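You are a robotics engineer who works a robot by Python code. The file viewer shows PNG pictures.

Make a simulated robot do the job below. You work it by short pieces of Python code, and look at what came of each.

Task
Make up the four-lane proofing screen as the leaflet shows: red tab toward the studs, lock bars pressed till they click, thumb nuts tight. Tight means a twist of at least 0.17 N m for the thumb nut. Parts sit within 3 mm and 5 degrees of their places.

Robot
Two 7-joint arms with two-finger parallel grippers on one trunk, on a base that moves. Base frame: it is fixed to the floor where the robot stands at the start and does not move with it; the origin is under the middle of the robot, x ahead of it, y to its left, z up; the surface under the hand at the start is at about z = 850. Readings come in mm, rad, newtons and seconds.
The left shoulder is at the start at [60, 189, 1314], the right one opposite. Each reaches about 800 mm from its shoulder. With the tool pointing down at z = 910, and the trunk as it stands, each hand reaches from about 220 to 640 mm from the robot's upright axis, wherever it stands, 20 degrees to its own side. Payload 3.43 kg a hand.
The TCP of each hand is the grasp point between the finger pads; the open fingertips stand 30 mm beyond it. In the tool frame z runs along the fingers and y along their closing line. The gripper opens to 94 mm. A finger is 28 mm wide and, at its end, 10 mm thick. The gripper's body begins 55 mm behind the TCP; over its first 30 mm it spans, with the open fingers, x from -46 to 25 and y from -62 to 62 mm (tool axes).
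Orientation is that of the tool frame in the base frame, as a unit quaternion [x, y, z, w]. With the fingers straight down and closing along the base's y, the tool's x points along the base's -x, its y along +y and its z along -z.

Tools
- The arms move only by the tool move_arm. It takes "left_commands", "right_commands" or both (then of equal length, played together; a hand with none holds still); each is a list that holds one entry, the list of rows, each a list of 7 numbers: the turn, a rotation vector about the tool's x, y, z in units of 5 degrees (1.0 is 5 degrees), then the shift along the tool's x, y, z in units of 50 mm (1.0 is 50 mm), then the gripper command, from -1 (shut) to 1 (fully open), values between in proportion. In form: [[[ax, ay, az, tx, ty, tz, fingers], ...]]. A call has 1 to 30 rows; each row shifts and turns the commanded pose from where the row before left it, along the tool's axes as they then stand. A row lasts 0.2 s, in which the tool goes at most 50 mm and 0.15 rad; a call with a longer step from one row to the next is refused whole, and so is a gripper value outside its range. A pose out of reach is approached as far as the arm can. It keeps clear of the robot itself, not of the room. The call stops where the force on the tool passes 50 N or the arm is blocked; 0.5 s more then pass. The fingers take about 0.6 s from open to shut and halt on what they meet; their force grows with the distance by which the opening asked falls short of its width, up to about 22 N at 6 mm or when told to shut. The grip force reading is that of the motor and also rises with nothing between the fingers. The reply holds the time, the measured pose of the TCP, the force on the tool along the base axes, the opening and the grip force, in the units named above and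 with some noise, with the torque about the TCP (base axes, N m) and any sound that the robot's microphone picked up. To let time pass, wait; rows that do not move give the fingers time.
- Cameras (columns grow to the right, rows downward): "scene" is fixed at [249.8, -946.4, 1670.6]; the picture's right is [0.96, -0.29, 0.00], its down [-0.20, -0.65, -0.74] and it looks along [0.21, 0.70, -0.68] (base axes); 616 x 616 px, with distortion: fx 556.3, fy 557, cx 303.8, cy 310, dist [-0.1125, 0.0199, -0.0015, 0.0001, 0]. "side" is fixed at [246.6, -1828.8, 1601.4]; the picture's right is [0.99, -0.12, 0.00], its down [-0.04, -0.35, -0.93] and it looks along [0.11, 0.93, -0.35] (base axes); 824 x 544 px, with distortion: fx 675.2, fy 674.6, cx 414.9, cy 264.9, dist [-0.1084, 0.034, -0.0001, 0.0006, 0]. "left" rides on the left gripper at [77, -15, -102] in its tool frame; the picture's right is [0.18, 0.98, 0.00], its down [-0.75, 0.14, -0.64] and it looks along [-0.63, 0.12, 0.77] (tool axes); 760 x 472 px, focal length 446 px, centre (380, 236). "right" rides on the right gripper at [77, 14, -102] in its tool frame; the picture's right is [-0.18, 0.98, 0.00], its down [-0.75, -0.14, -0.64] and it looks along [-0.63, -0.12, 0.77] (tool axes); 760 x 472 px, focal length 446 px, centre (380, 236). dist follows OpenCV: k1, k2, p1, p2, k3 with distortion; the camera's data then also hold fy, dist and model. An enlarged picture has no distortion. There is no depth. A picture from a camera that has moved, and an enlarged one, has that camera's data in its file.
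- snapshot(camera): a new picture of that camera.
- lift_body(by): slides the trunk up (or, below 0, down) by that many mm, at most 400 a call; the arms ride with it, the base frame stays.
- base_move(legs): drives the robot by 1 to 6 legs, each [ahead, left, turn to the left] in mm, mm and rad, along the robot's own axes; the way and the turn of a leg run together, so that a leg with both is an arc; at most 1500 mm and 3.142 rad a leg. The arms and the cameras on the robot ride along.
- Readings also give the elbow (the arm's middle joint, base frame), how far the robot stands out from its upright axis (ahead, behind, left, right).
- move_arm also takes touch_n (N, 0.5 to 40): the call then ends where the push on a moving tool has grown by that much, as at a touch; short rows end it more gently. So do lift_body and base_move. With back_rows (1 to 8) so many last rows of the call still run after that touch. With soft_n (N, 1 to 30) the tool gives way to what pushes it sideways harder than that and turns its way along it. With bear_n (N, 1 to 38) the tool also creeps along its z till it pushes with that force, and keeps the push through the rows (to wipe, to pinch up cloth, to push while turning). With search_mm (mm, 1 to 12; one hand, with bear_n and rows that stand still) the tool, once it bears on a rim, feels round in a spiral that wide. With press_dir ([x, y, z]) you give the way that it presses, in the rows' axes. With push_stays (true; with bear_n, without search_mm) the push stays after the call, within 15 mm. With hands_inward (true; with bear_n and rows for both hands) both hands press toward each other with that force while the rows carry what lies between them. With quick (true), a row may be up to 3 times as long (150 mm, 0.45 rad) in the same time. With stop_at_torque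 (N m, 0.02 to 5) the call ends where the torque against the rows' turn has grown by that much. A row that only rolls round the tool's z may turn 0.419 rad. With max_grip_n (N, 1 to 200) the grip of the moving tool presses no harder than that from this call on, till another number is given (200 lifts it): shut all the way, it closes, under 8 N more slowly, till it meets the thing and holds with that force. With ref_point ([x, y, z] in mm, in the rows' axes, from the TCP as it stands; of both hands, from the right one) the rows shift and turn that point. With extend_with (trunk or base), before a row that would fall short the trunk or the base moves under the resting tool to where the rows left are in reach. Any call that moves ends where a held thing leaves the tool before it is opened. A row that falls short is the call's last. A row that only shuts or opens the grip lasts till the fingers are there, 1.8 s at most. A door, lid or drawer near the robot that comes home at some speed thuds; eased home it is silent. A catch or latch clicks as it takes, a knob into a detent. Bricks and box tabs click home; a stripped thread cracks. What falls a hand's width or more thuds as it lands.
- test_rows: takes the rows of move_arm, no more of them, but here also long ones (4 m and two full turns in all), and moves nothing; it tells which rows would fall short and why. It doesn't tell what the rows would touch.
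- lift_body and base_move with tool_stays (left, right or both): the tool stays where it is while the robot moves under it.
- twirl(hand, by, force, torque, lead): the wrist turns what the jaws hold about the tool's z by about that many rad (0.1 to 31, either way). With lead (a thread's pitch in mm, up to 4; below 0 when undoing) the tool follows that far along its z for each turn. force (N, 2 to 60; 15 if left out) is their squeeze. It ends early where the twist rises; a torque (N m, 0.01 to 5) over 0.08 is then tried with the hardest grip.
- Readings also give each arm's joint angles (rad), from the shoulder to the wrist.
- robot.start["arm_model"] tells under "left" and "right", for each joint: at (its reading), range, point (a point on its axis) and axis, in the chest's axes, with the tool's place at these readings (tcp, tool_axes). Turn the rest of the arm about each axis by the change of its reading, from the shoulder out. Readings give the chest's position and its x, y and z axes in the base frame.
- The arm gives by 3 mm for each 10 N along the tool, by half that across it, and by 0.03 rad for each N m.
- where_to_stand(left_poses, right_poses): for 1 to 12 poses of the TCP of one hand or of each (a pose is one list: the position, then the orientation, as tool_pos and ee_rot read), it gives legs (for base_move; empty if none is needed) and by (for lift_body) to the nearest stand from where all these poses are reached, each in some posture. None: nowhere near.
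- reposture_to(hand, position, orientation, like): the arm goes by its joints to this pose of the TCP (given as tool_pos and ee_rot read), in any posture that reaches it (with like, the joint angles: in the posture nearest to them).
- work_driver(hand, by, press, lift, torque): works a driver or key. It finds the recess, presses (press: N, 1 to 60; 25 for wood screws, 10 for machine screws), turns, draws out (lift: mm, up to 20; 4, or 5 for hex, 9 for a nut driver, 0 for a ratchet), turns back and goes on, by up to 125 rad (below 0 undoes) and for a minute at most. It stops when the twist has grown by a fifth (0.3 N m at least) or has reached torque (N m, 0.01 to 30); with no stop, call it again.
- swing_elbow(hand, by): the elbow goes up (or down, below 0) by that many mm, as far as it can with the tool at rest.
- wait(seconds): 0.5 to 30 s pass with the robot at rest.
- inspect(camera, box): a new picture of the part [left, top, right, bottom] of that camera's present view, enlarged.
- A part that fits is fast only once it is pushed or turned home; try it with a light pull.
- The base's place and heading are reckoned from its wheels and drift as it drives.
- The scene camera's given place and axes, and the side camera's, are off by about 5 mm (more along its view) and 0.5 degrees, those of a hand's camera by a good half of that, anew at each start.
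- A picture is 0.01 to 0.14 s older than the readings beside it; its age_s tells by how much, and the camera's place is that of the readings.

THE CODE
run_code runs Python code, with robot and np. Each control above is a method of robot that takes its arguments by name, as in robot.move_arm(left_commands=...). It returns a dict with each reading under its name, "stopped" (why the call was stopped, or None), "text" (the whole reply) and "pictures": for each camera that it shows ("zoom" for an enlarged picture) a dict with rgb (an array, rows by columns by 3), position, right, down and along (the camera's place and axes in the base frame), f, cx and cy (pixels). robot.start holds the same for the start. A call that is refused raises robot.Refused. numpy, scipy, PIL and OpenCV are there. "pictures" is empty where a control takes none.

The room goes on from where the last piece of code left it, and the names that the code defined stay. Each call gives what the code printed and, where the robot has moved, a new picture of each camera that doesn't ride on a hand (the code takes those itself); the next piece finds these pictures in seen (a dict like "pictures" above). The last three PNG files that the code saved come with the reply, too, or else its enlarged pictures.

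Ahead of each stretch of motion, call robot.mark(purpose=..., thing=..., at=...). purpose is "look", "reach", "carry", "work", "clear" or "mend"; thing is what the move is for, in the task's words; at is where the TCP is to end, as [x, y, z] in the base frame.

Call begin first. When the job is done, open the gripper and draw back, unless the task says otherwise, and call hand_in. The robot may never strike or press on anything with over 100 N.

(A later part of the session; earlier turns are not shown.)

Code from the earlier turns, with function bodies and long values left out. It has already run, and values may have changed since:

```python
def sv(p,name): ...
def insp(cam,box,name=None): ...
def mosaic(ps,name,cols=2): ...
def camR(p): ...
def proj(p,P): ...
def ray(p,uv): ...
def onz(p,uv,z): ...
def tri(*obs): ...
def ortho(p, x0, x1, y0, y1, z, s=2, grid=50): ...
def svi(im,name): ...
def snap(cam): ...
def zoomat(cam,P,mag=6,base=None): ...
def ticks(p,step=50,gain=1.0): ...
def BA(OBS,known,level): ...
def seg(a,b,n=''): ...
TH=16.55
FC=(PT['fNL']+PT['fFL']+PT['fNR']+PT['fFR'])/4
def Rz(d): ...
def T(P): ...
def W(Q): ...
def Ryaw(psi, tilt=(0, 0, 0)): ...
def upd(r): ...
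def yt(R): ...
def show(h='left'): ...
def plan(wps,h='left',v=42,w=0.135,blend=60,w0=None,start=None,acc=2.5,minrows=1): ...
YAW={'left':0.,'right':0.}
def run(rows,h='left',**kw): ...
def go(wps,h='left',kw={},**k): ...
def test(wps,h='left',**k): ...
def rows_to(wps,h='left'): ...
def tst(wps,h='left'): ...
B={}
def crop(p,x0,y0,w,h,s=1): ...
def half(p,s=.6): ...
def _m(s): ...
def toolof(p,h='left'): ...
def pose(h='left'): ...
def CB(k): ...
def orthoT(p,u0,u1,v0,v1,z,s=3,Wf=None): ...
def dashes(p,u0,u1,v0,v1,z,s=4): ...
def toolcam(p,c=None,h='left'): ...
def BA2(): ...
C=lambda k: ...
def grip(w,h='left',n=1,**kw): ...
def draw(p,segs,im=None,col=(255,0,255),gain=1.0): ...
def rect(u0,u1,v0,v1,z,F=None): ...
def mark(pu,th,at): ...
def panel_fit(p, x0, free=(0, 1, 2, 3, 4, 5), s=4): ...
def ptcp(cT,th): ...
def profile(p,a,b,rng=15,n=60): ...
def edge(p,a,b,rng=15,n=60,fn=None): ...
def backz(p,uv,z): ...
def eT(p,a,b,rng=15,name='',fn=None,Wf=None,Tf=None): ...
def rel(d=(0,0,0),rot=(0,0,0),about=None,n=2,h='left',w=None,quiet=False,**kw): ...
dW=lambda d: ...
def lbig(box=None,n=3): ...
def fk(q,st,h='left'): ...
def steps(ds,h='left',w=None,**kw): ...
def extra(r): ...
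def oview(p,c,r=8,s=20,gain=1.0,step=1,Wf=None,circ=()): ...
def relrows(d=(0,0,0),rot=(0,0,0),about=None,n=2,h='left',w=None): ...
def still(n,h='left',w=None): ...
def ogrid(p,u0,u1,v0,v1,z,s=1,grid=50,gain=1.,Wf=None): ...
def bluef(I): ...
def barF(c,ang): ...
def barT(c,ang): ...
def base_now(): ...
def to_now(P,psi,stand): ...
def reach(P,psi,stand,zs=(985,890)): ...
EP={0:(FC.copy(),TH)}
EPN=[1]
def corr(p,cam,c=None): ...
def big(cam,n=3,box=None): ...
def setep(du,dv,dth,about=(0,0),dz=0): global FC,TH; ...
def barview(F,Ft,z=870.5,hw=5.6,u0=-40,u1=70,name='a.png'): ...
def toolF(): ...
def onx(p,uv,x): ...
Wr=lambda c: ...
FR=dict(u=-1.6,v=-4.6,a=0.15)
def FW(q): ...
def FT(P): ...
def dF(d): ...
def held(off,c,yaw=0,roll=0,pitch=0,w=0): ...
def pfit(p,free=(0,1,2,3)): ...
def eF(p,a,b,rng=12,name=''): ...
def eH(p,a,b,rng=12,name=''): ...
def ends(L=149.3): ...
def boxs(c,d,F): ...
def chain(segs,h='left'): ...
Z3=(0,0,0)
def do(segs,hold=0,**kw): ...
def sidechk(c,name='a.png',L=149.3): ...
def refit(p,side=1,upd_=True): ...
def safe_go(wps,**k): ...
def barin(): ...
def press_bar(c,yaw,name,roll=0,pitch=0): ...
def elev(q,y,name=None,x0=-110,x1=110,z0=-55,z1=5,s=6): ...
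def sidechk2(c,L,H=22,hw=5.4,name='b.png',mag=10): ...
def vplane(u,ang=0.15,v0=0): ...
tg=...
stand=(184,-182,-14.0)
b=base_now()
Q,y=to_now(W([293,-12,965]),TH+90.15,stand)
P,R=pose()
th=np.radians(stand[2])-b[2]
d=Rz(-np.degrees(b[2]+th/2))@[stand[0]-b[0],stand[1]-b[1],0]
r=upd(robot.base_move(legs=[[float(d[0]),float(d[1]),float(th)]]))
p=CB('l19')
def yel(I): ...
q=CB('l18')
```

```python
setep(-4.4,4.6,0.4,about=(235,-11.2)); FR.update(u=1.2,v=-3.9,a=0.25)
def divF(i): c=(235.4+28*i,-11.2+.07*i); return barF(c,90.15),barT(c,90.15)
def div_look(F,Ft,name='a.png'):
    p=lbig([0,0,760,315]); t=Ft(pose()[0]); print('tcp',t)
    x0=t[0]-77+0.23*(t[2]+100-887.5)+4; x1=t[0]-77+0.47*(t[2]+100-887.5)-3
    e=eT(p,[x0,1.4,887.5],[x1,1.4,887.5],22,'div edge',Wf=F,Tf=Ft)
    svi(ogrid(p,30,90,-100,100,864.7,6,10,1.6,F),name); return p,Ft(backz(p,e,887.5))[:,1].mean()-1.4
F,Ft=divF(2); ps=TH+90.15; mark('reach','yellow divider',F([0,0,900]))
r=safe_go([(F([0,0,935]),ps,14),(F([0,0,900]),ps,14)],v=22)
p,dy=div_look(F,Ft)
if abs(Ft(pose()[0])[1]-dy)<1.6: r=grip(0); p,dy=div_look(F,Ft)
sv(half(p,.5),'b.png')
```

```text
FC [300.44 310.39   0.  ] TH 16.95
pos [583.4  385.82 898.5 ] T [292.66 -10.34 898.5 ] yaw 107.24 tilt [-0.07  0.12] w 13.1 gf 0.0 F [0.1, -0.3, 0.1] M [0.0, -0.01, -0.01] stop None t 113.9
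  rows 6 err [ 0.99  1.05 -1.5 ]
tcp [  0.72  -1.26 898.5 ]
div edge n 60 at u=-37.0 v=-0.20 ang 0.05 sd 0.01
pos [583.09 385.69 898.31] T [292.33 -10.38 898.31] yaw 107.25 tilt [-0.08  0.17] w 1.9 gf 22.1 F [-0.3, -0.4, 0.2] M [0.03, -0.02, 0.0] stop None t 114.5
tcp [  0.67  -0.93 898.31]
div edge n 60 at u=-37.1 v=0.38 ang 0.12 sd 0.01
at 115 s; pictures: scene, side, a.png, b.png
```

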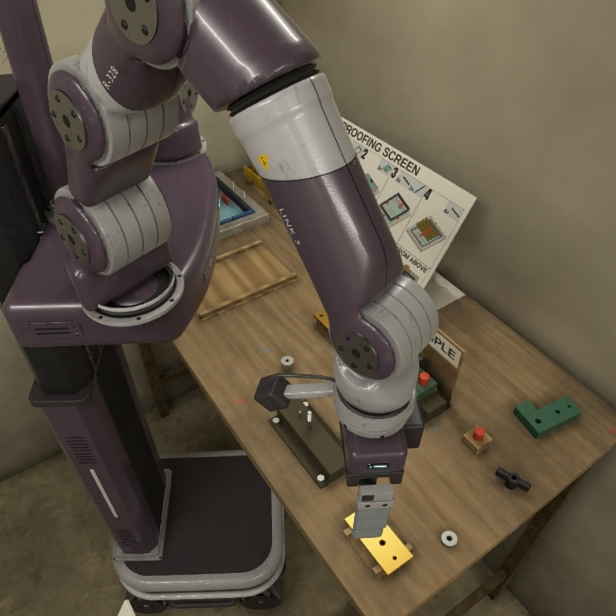

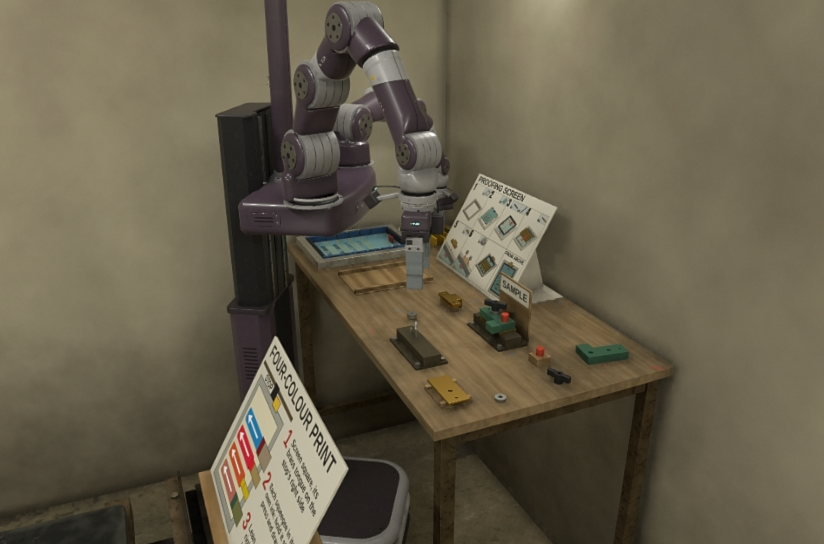

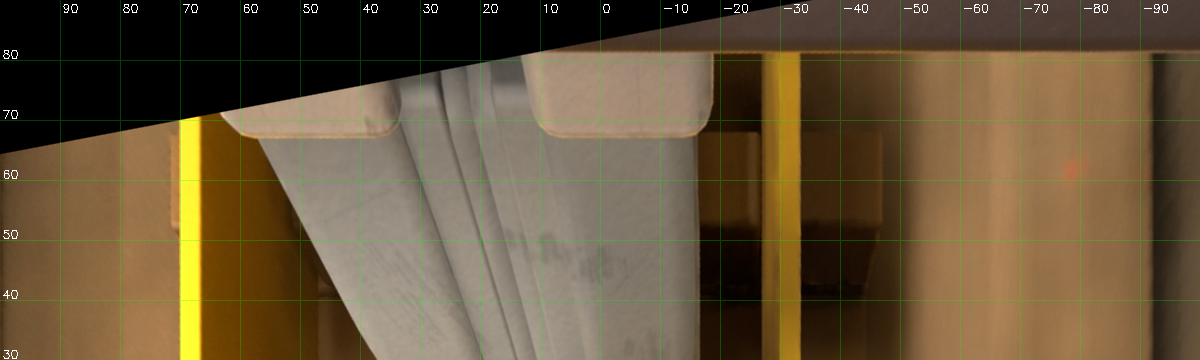

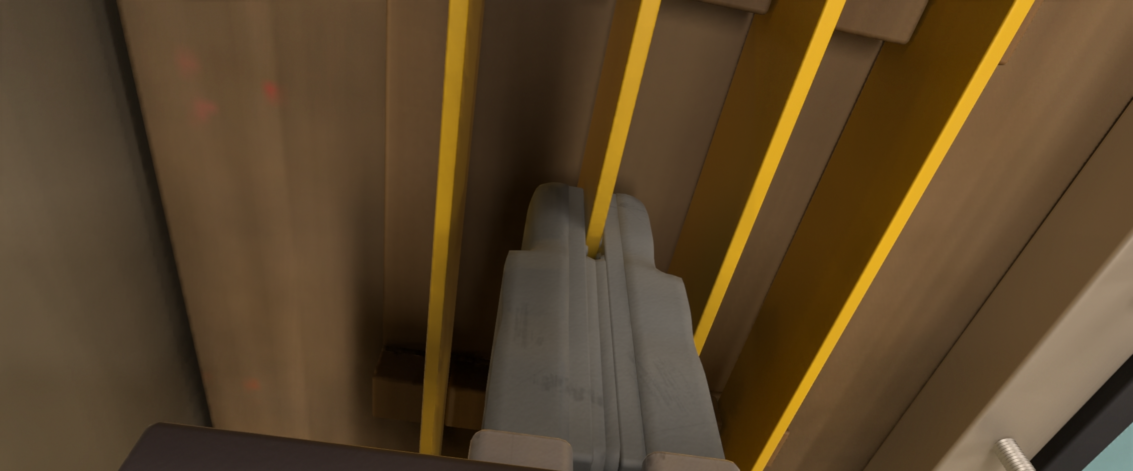

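```python
def div_off(p,F,Ft,y0,y1):
    e=eT(p,[-52,y0,864.7],[-52,y1,864.7],22,'right block',Wf=F,Tf=Ft)
    c=Ft(backz(p,e,864.7))[:,0].mean()+52+0.2 if e is not None else 0.2
    t=Ft(pose()[0]); return np.array([c-t[0],0,853.5-t[2]])
OFF=div_off(p,F,Ft,38,50); print(OFF)
def div_carry(u):
    P,R=pose(); mark('carry','yellow divider',held(OFF,[u,0,854],90)[0])
    wps=[(P+[0,0,62],ps,0),held(OFF,[u,0,912],90),held(OFF,[u,0,882],90)]
    return safe_go(wps,v=44,blend=20)
def div_meas(u):
    p=lbig([0,0,760,400]); x=pfit(p)
    e1=eH(p,[-50,1.4,OFF[2]+34],[-22,1.4,OFF[2]+34],16,'top edge'); e2=eH(p,[-44,-1.4,OFF[2]],[-14,-1.4,OFF[2]],12,'bottom edge')
    ends(96.8); return p,x
r=div_carry(-84); p,x=div_meas(-84)
Hf,Ht=toolF(); sv(half(p,.5),'a.png')
svi(ogrid(p,-150,60,80,125,876,5,5,1.5,FW).transpose(1,0,2).copy(),'c.png')
q=corr(zoomat('side',FW([-84,0,880]),12),'side'); svi(draw(q,boxs(OFF,[96.8,1.4,34],Hf),gain=1.4),'b.png')
```

```text
right block n 60 at v=44.2 u=-51.05 ang -0.47 sd 0.04
[  0.48   0.   -44.81]
pos [223.76 280.86 925.39] T [-81.95  -5.9  925.39] yaw 107.11 tilt [ 0.19 -0.06] w 1.9 gf 21.8 F [0.7, -0.1, 0.1] M [-0.01, -0.02, -0.01] stop None t 118.2
  rows 13 err [ 1.15 -0.86 -1.42]
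panel [ -0.01   0.11 853.68] ang -0.08 [0. 0.] (15, 0.15064017659256024)
top edge n 60 at u=-36.0 v=1.25 ang -0.11 sd 0.03
bottom edge n 49 at u=-28.5 v=-1.79 ang -0.09 sd 0.03
held ends [-83.21 -97.83 880.31] [-83.07  -1.03 880.58] [-82.92  95.77 880.86] tip z 895.4
at 118 s; pictures: scene, side, a.png, c.png, b.png
```

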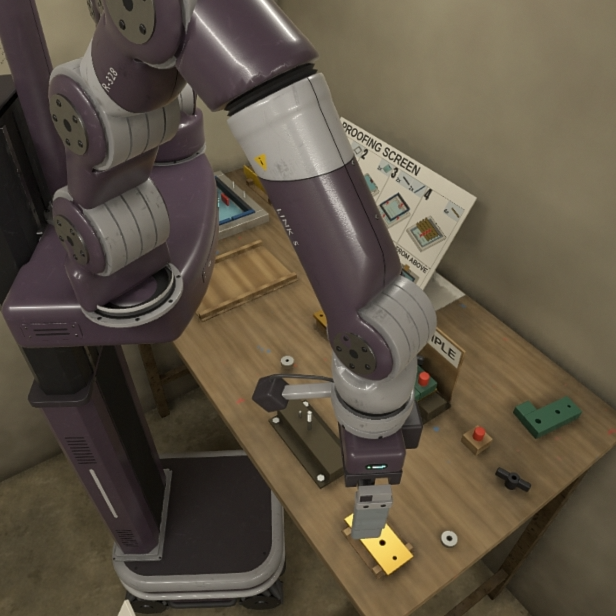

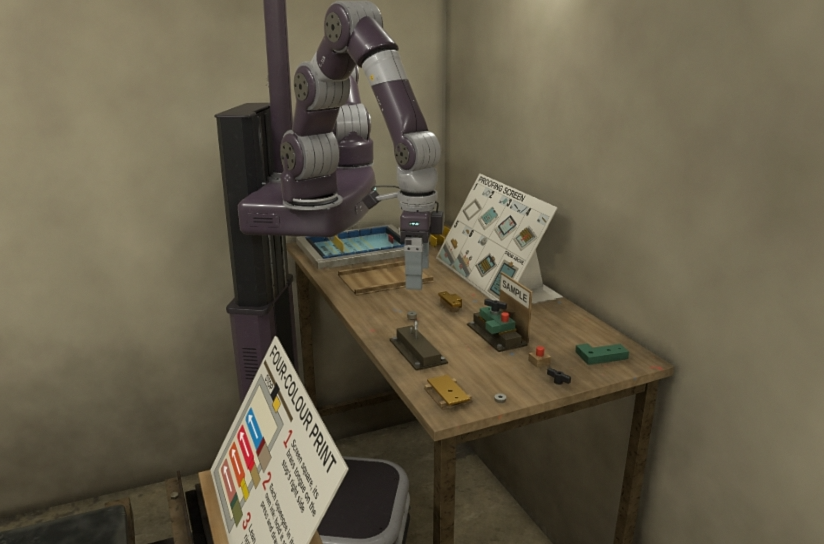

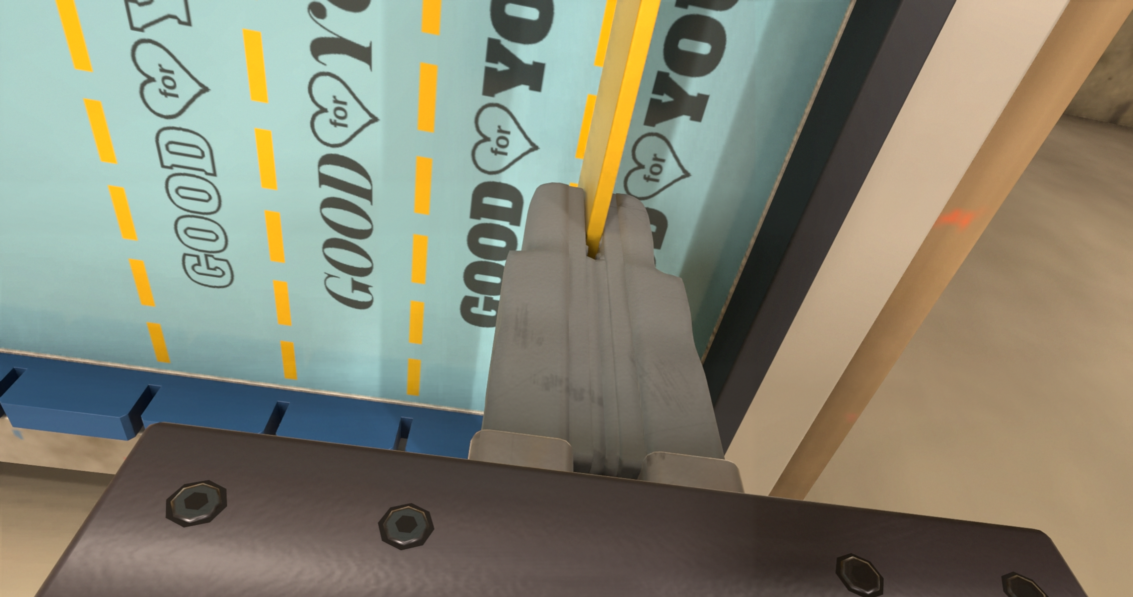

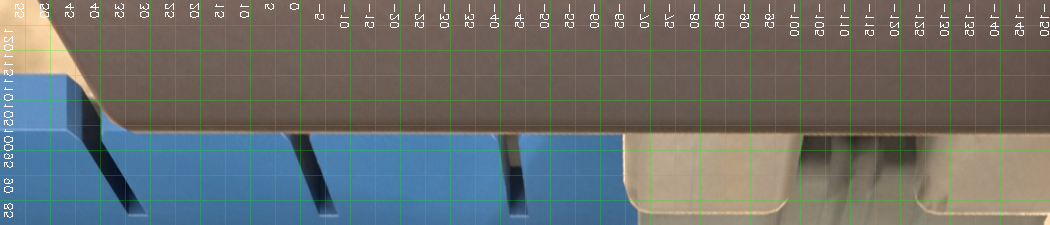

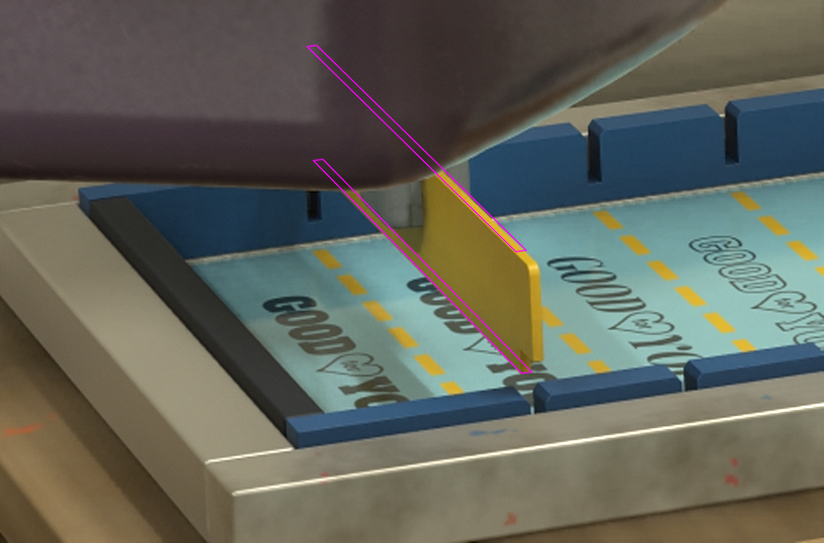

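```python
def PanF(x): return lambda c: (np.asarray(c,float)-[0,0,853.5])@Rz(x[3]-180).T+x[:3]
def PanT(x): return lambda X: (np.asarray(X,float)-x[:3])@Rz(x[3]-180)+[0,0,853.5]
eT(p,[-30,98.8,854],[30,98.8,854],14,'left foot',Wf=PanF(x),Tf=PanT(x)); eT(p,[50,98.8,876],[75,98.8,876],14,'left top',Wf=PanF(x),Tf=PanT(x))
Fp=PanF(x)
im1=ogrid(p,852,880,-55,55,98.8,12,2,1.6,lambda c:Fp(np.stack([c[...,1],c[...,2],c[...,0]],-1)))
q=CB('l17'); x17=pfit(q); F17=PanF(x17)
eT(q,[95,-98.8,876],[125,-98.8,876],14,'right top',Wf=F17,Tf=PanT(x17))
im2=ogrid(q,-115,-92,30,140,876,12,2,1.4,lambda c:F17(np.stack([c[...,1],c[...,0],c[...,2]],-1)))
svi(np.vstack([im1,im2]),'a.png')
```

```text
left foot n 59 at u=0.3 v=99.19 ang 0.21 sd 0.02
left top n 60 at u=62.4 v=98.65 ang 0.54 sd 0.01
panel [ -2.12   1.89 853.62] ang -0.07 [0. 0.] (18, 0.11632273728218934)
right top n 55 at u=111.0 v=-99.04 ang -0.28 sd 0.06
at 118 s; pictures: a.png
```

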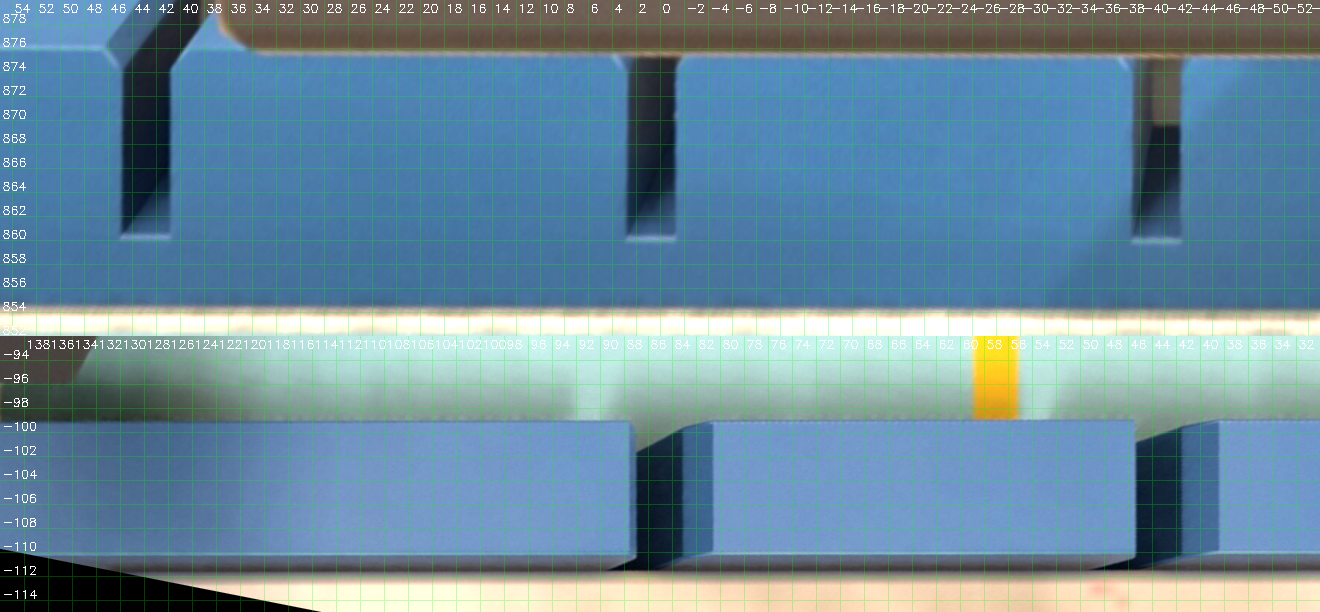

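```python
r=do([([-0.2,1.0,-2.5],Z3,OFF,1),([0,0,-15],Z3,OFF,5),([0,0,-12],Z3,OFF,4)],touch_n=3); ends(96.8)
p,x=div_meas(-84)
Hf,Ht=toolF(); sv(half(p,.5),'a.png')
sv(zoomat('side',FW([-84,0,870]),12),'b.png')
```

```text
pos [221.34 283.49 900.79] T [-83.5   -2.67 900.79] yaw 107.22 tilt [ 0.08 -0.01] w 1.9 gf 22.5 F [0.0, -0.7, -0.3] M [-0.05, -0.01, -0.03] stop stopped in row 10 (left hand): the force on the tool changed by as much as was asked; the commanded pose now lies on the row's line, as far along as the tool got t 120.8
  >> stopped in row 10 (left hand): the force on the tool changed by as much as was asked; the commanded pose now lies on the row's line, as far along as the tool got
held ends [-84.64 -94.67 855.86] [-84.67   2.13 855.98] [-84.7   98.93 856.1 ] tip z 870.8
panel [ -0.91   1.68 853.87] ang -0.01 [0. 0.] (14, 0.17508854513982897)
top edge n 60 at u=-36.0 v=1.33 ang 0.02 sd 0.01
bottom edge n 60 at u=-29.0 v=-1.69 ang -0.01 sd 0.01
held ends [-84.64 -94.67 855.86] [-84.67   2.13 855.98] [-84.7   98.93 856.1 ] tip z 870.8
at 121 s; pictures: scene, side, a.png, b.png
```

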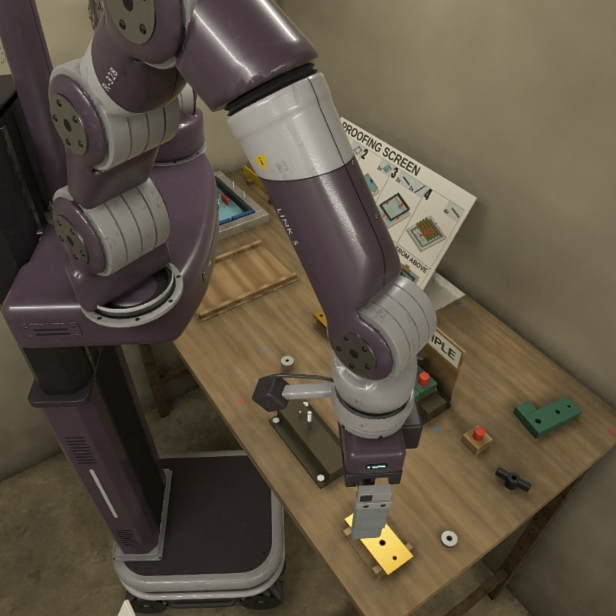

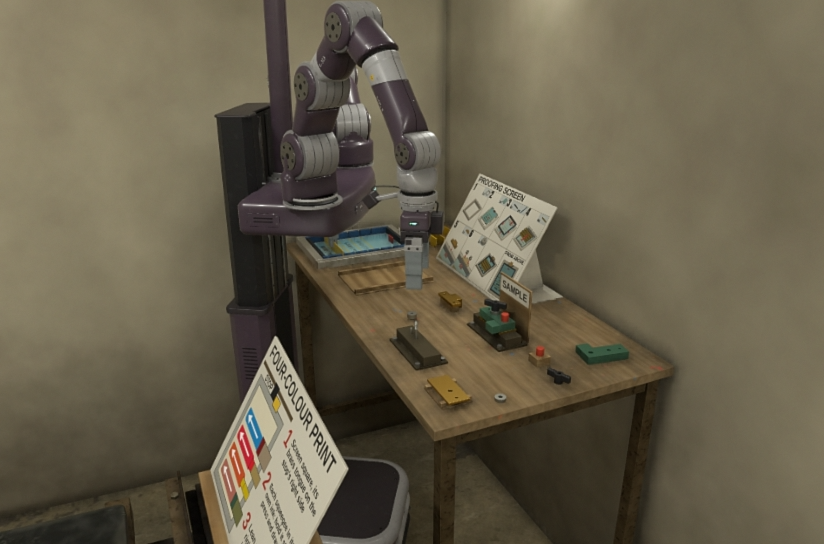

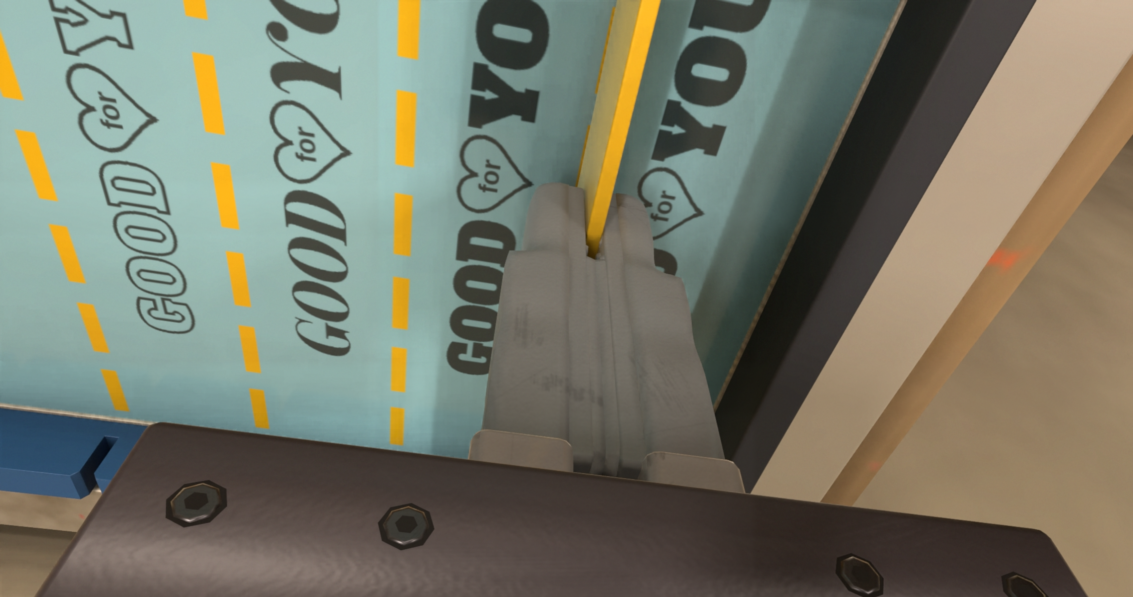

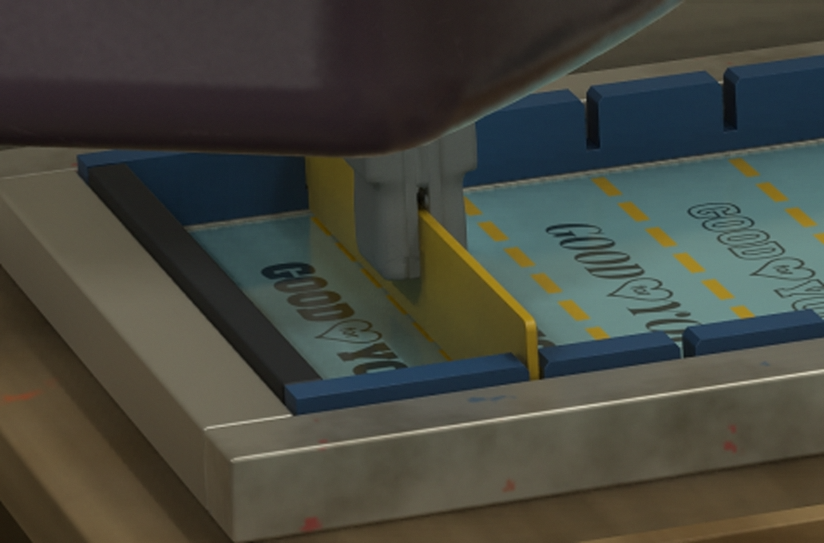

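```python
mark('work','yellow divider',pose()[0]-[0,0,1.5])
r=steps([[0,0,-1.5]]*5,touch_n=12); ends(96.8)
p,x=div_meas(-84)
sv(zoomat('side',FW([-84,0,870]),12),'b.png')
```

```text
pos [222.45 282.15 901.03] T [-82.83  -4.28 901.03] yaw 107.11 tilt [ 0.29 -0.05] w 1.9 gf 21.9 F [-0.2, -0.4, 1.5] M [-0.05, -0.02, -0.01] stop stopped in row 5 (left hand): the force on the tool changed by as much as was asked; the commanded pose now lies on the row's line, as far along as the tool got t 122.2
  moved [ 1.11 -1.34  0.24]
  >> stopped in row 5 (left hand): the force on the tool changed by as much as was asked; the commanded pose now lies on the row's line, as far along as the tool got
held ends [-84.09 -96.13 855.77] [-83.93   0.67 856.22] [-83.77  97.47 856.67] tip z 871.0
panel [ -0.74   0.03 854.58] ang -0.09 [0. 0.] (14, 0.21802694128402322)
top edge n 60 at u=-36.0 v=1.33 ang 0.04 sd 0.01
bottom edge n 60 at u=-29.0 v=-1.66 ang 0.01 sd 0.01
held ends [-84.09 -96.13 855.77] [-83.93   0.67 856.22] [-83.77  97.47 856.67] tip z 871.0
at 122 s; pictures: scene, side, b.png
```

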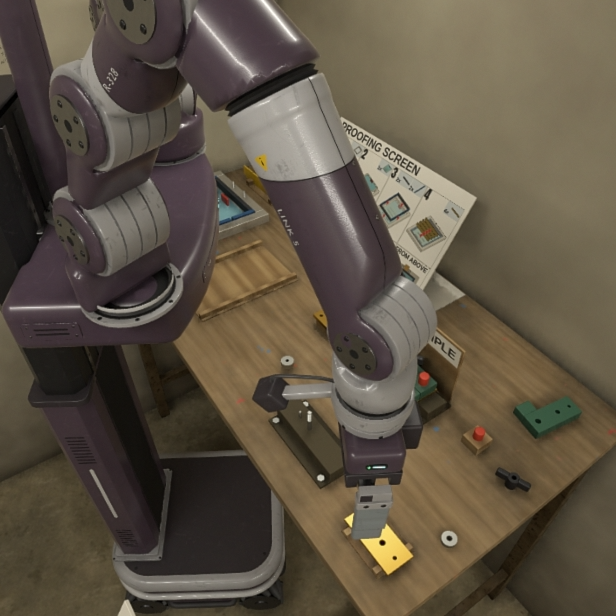

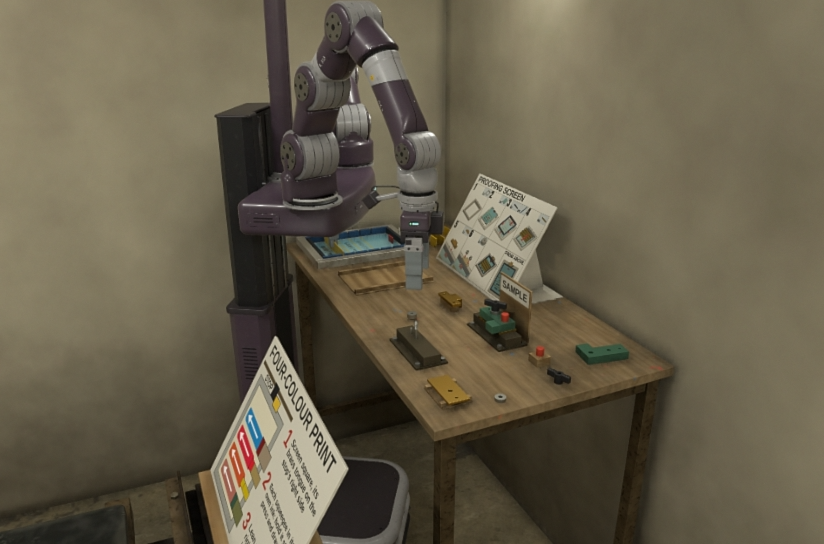

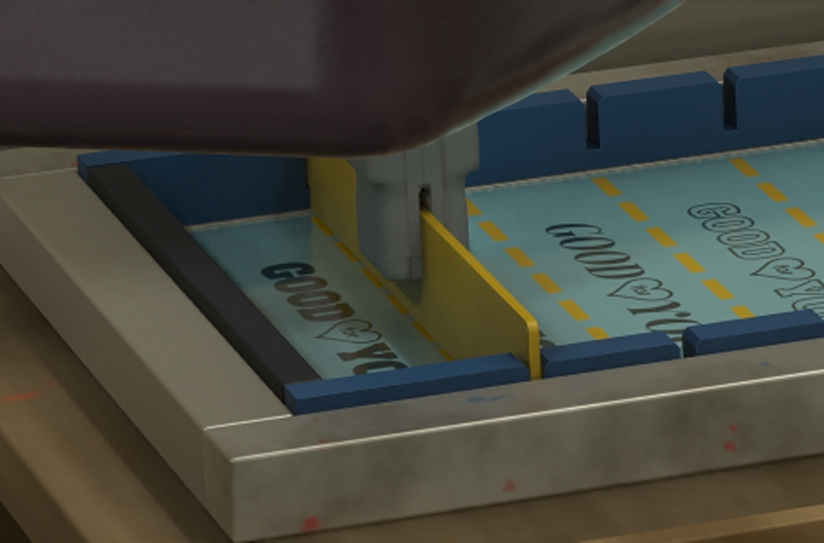

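```python
def div_fetch(i):
    global F,Ft,OFF,p
    F,Ft=divF(i)
    mark('clear','yellow divider',pose()[0]+[0,0,45]); r=run(still(1,w=14))
    mark('reach','yellow divider',F([0,0,900])); P,R=pose()
    r=safe_go([(P+[0,0,48],ps,14),(F([0,-.8,950]),ps,14),(F([0,-.8,927]),ps,14)],v=44,blend=18)
    p,dy=div_look(F,Ft)
    if abs(dy)>3.5: raise Exception('moved')
    t=Ft(pose()[0]); r=safe_go([(F([t[0]*.3,dy+(t[1]-dy)*.3,900]),ps,14)],v=22)
    p,dy=div_look(F,Ft)
    if abs(Ft(pose()[0])[1]-dy)>1.8: raise Exception('off')
    r=grip(0); p,dy=div_look(F,Ft); sv(half(p,.5),'b.png')
FR.update(u=0.7,v=-3.4,a=0.19)
div_fetch(3); OFF=div_off(p,F,Ft,38,50); print(OFF)
```

```text
pos [610.1 393.7 927.9] T [320.5  -10.59 927.9 ] yaw 107.26 tilt [-0.18 -0.29] w 14.0 gf 0.1 F [1.0, -0.2, 0.5] M [0.0, 0.03, -0.01] stop None t 126.4
  rows 13 err [0.17 0.47 0.9 ]
tcp [  0.4  -1.1 927.9]
div edge n 60 at u=-27.0 v=0.41 ang 0.11 sd 0.01
pos [607.32 391.56 900.91] T [317.22 -11.83 900.91] yaw 106.73 tilt [-0.06  0.28] w 14.0 gf 0.0 F [0.6, -0.1, -0.6] M [0.02, 0.04, -0.04] stop None t 127.7
  rows 4 err [-2.79 -1.86  0.91]
tcp [ -0.83   2.19 900.91]
div edge n 60 at u=-37.7 v=-0.13 ang 0.10 sd 0.01
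Traceback (most recent call last):
  File "code78", line 14, in <module>
    div_fetch(3); OFF=div_off(p,F,Ft,38,50); print(OFF)
    ~~~~~~~~~^^^
  File "code78", line 11, in div_fetch
    if abs(Ft(pose()[0])[1]-dy)>1.8: raise Exception('off')
                                     ^^^^^^^^^^^^^^^^^^^^^^
Exception: off
at 128 s; pictures: scene, side, a.png
```

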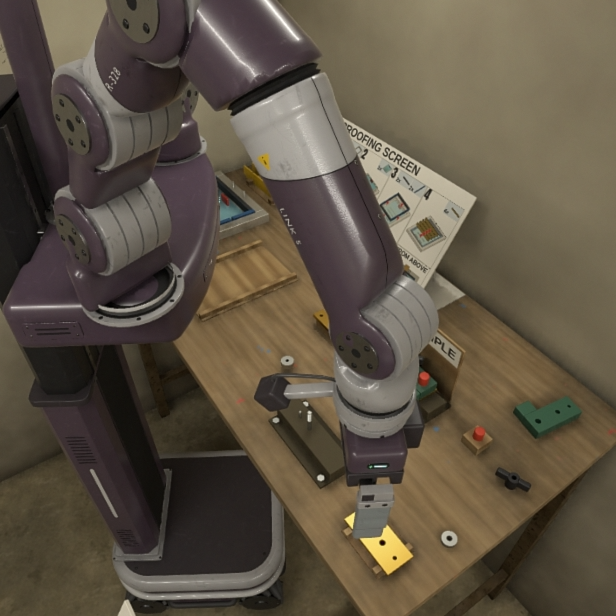

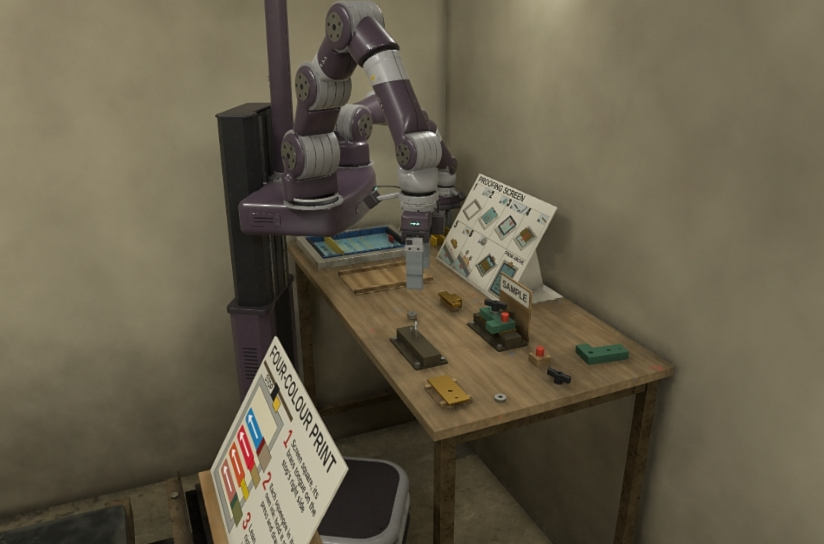

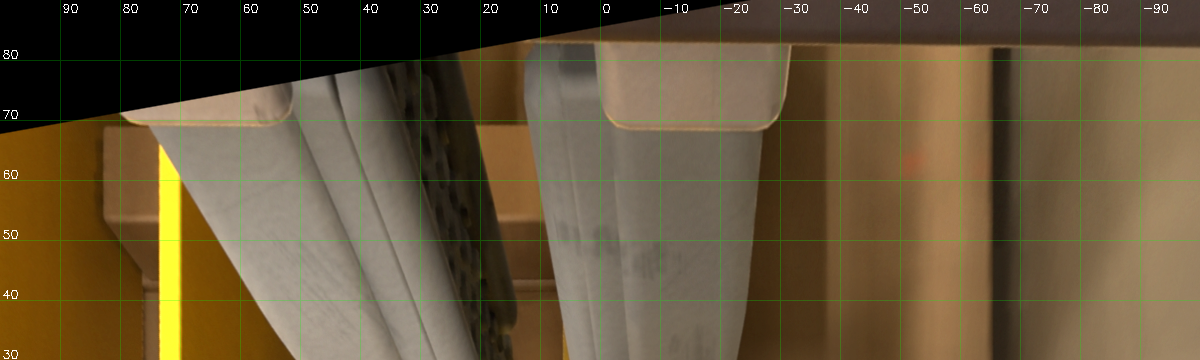

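```python
r=do([([2.4,0,-.5],(0,0,.2),Z3,1)])
p,dy=div_look(F,Ft)
if abs(Ft(pose()[0])[1]-dy)<1.8: r=grip(0); p,dy=div_look(F,Ft); sv(half(p,.5),'b.png')
OFF=div_off(p,F,Ft,38,50); print(OFF)
```

```text
pos [610.71 393.09 899.84] T [320.91 -11.36 899.84] yaw 107.21 tilt [-0.1   0.24] w 14.0 gf 0.0 F [0.1, -0.1, 0.5] M [0.0, 0.02, 0.04] stop None t 128.3
tcp [ -0.37  -1.5  899.84]
div edge n 60 at u=-37.5 v=1.72 ang -0.01 sd 0.01
right block n 60 at v=44.4 u=-50.49 ang -0.34 sd 0.04
[  2.08   0.   -46.34]
at 128 s; pictures: scene, side, a.png
```

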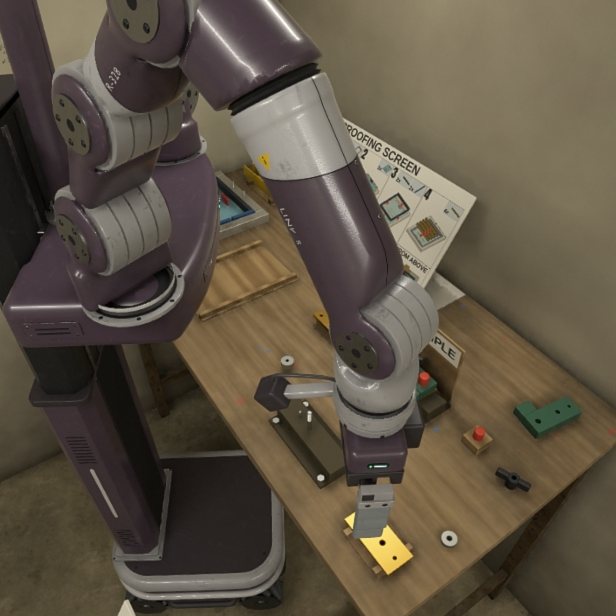

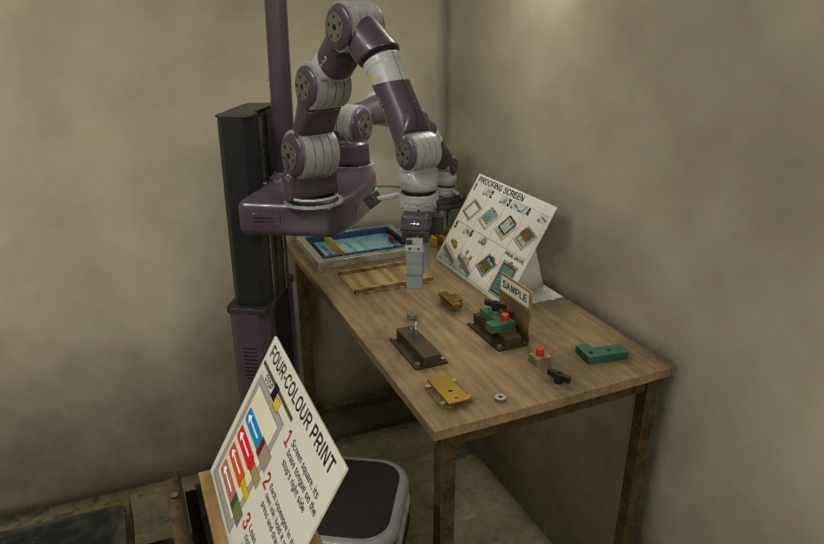

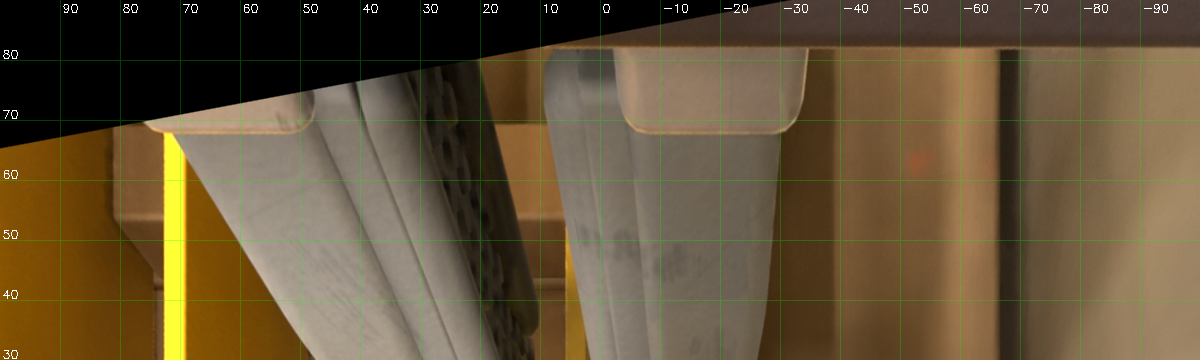

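```python
def div_line(p,F,x0,x1,z,r=7):
    im=orthoT(p,x0,x1,-r,r,z,20,F).astype(float); pr=(im[...,0]+im[...,1]-im[...,2]).mean(0); y=r-np.arange(len(pr))/20
    k=np.convolve(pr,np.ones(54)/54,'same'); return y[k.argmax()]
def div_look(F,Ft,name='a.png'):
    p=lbig([0,0,760,315]); t=Ft(pose()[0])
    x0=t[0]-77+0.23*(t[2]+100-887.5)+4; x1=t[0]-77+0.47*(t[2]+100-887.5)-3
    dy=div_line(p,F,x0,x1,887.5); print('tcp',t,'divider line %.2f'%dy)
    svi(ogrid(p,-55,20,-20,20,887.5,8,5,1.3,F),name); return p,dy
p,dy=div_look(F,Ft); sv(half(p,.5),'b.png')
```

```text
tcp [ -0.37  -1.5  899.84] divider line 0.25
at 128 s; pictures: a.png, b.png
```

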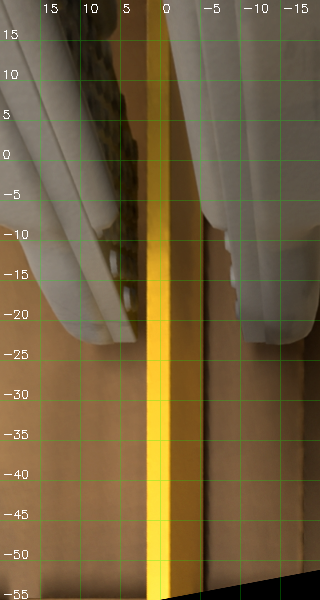

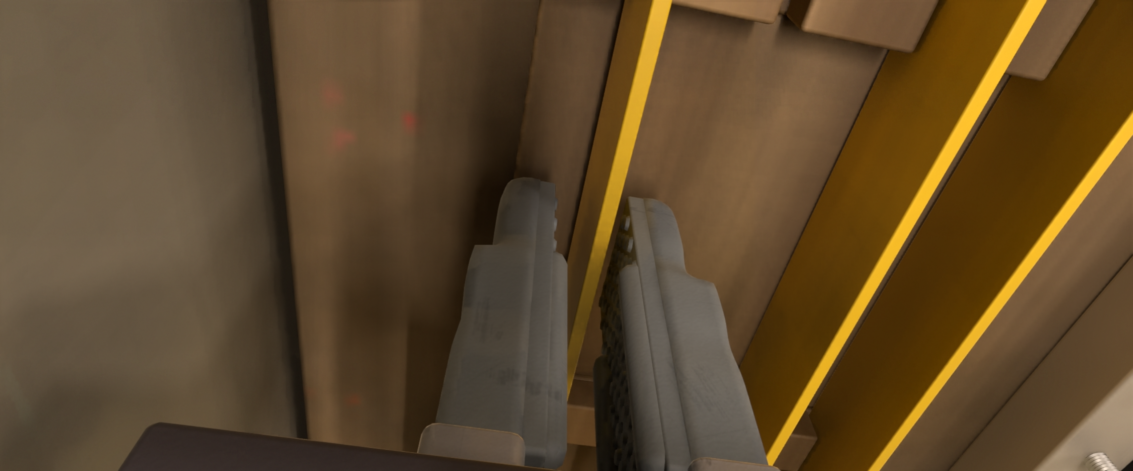

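```python
r=run(chain([([-0.7,0,0],Z3,Z3,1)])+still(1,w=0)); show()
p,dy=div_look(F,Ft); OFF=div_off(p,F,Ft,38,50)+[-.4,0,-1]; print(OFF)
def div_carry(u):
    P,R=pose(); mark('carry','yellow divider',held(OFF,[u+.75,0,854],90)[0])
    wps=[(P+[0,0,62],ps,0),held(OFF,[u+.5,0,912],90),held(OFF,[u+.5,0,882],90)]
    return safe_go(wps,v=44,blend=20)
def div_meas(u):
    p=lbig([0,0,760,400]); x=pfit(p); Hf,Ht=toolF()
    y1=div_line(p,Hf,-54,-46,OFF[2]+35); y2=div_line(p,Hf,-26,-18,OFF[2]+35); a=np.degrees((y2-y1)/28)
    e2=eH(p,[-44,-1.6,OFF[2]],[-14,-1.6,OFF[2]],12,'bottom edge'); Q=Ht(backz(p,e2,Hf([-29,0,OFF[2]])[2])); c=np.polyfit(Q[:,0],Q[:,1]+1.45,1)
    E=np.array([PanT(x)(Hf(OFF+[s*104,np.polyval(c,s*104),0])) for s in(-1,0,1)])-[u+.75,0,0]
    print('top line',y1,y2,a,'| ends against the slots',E[0],E[1],E[2]); return p,E
r=div_carry(-42); p,E=div_meas(-42); sv(half(p,.5),'a.png')
```

```text
pos [610.13 393.43 899.53] T [320.45 -10.86 899.53] yaw 107.18 tilt [-0.14  0.3 ] w 2.1 gf 22.2 F [-1.0, 0.3, 0.7] M [0.03, 0.05, -0.05] stop None t 129.0
tcp [  0.13  -1.05 899.53] divider line -1.00
right block n 60 at v=44.4 u=-50.52 ang -0.21 sd 0.04
[  1.15   0.   -47.03]
pos [262.5  293.61 927.01] T [-41.19  -5.   927.01] yaw 107.18 tilt [ 0.24 -0.29] w 2.1 gf 22.0 F [-0.3, -0.7, -0.6] M [0.0, 0.01, 0.01] stop None t 132.2
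  rows 13 err [-0.28 -0.4  -2.02]
panel [ -0.33   0.59 853.21] ang 0.04 [0. 0.] (10, 0.1551160179212161)
bottom edge n 56 at u=-29.0 v=-1.55 ang -0.18 sd 0.06
top line -0.04999999999999982 -0.04999999999999982 0.0 | ends against the slots [  -0.16 -104.74  880.01] [  0.17  -0.74 880.27] [  0.49 103.26 880.54]
at 132 s; pictures: scene, side, a.png
```

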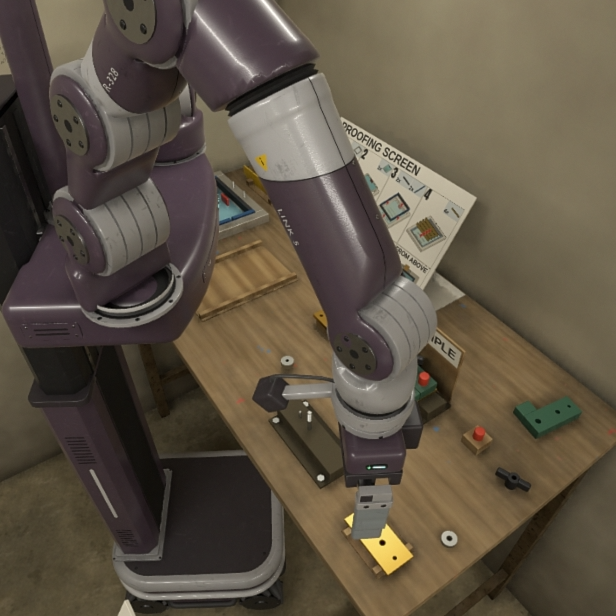

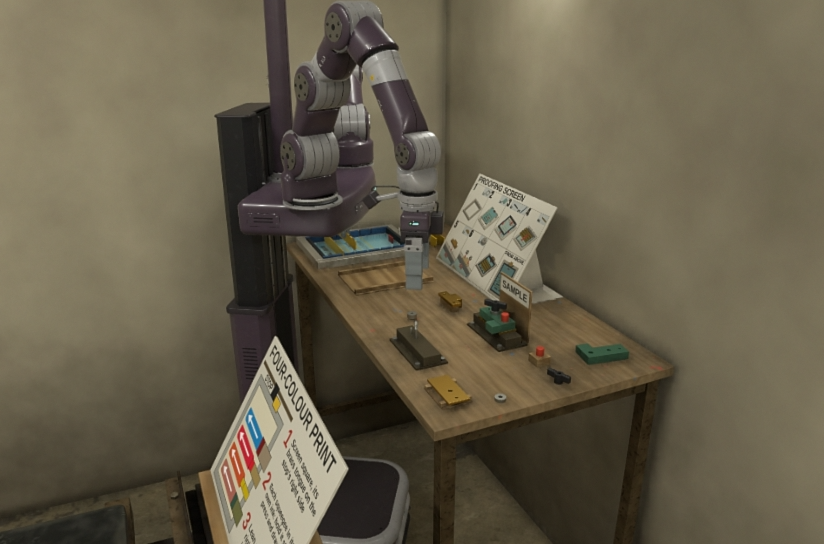

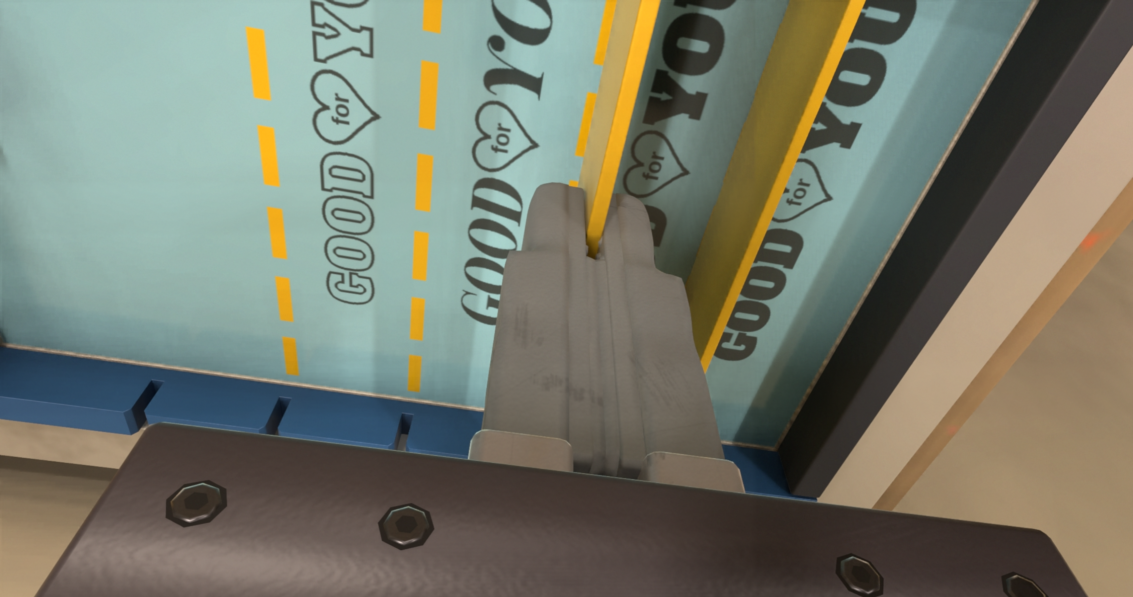

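```python
def div_insert(u,E,k=.6):
    ya=-np.degrees(-(E[2,0]-E[0,0])/208); ya=ya*.6 if abs(ya)>.25 else 0
    r=do([([-E[1,0]*k,-E[1,1]*k,-2.5],(0,0,ya),OFF,1),([0,0,-15],Z3,OFF,5),([0,0,853.5-(E[1,2]-17.5)-4],Z3,OFF,4)],touch_n=4)
    p,E=div_meas(u); sv(half(p,.5),'a.png'); sv(zoomat('side',FW([u,0,870]),12),'b.png'); return E
E=div_insert(-42,E)
```

```text
pos [261.81 295.12 900.44] T [-41.4   -3.35 900.44] yaw 107.23 tilt [ 0.21 -0.33] w 2.1 gf 22.1 F [0.6, -0.2, 0.1] M [-0.04, 0.01, -0.06] stop stopped in row 10 (left hand): the force on the tool changed by as much as was asked; the commanded pose now lies on the row's line, as far along as the tool got t 134.9
  >> stopped in row 10 (left hand): the force on the tool changed by as much as was asked; the commanded pose now lies on the row's line, as far along as the tool got
panel [ -0.28   1.48 853.97] ang 0.01 [0. 0.] (10, 0.19649902721317858)
bottom edge n 60 at u=-29.0 v=-1.41 ang -0.12 sd 0.02
top line 0.0 -0.04999999999999982 -0.10231389198764664 | ends against the slots [  -0.3  -104.05  852.76] [ -0.24  -0.05 852.94] [ -0.17 103.95 853.13]
at 135 s; pictures: scene, side, a.png, b.png
```

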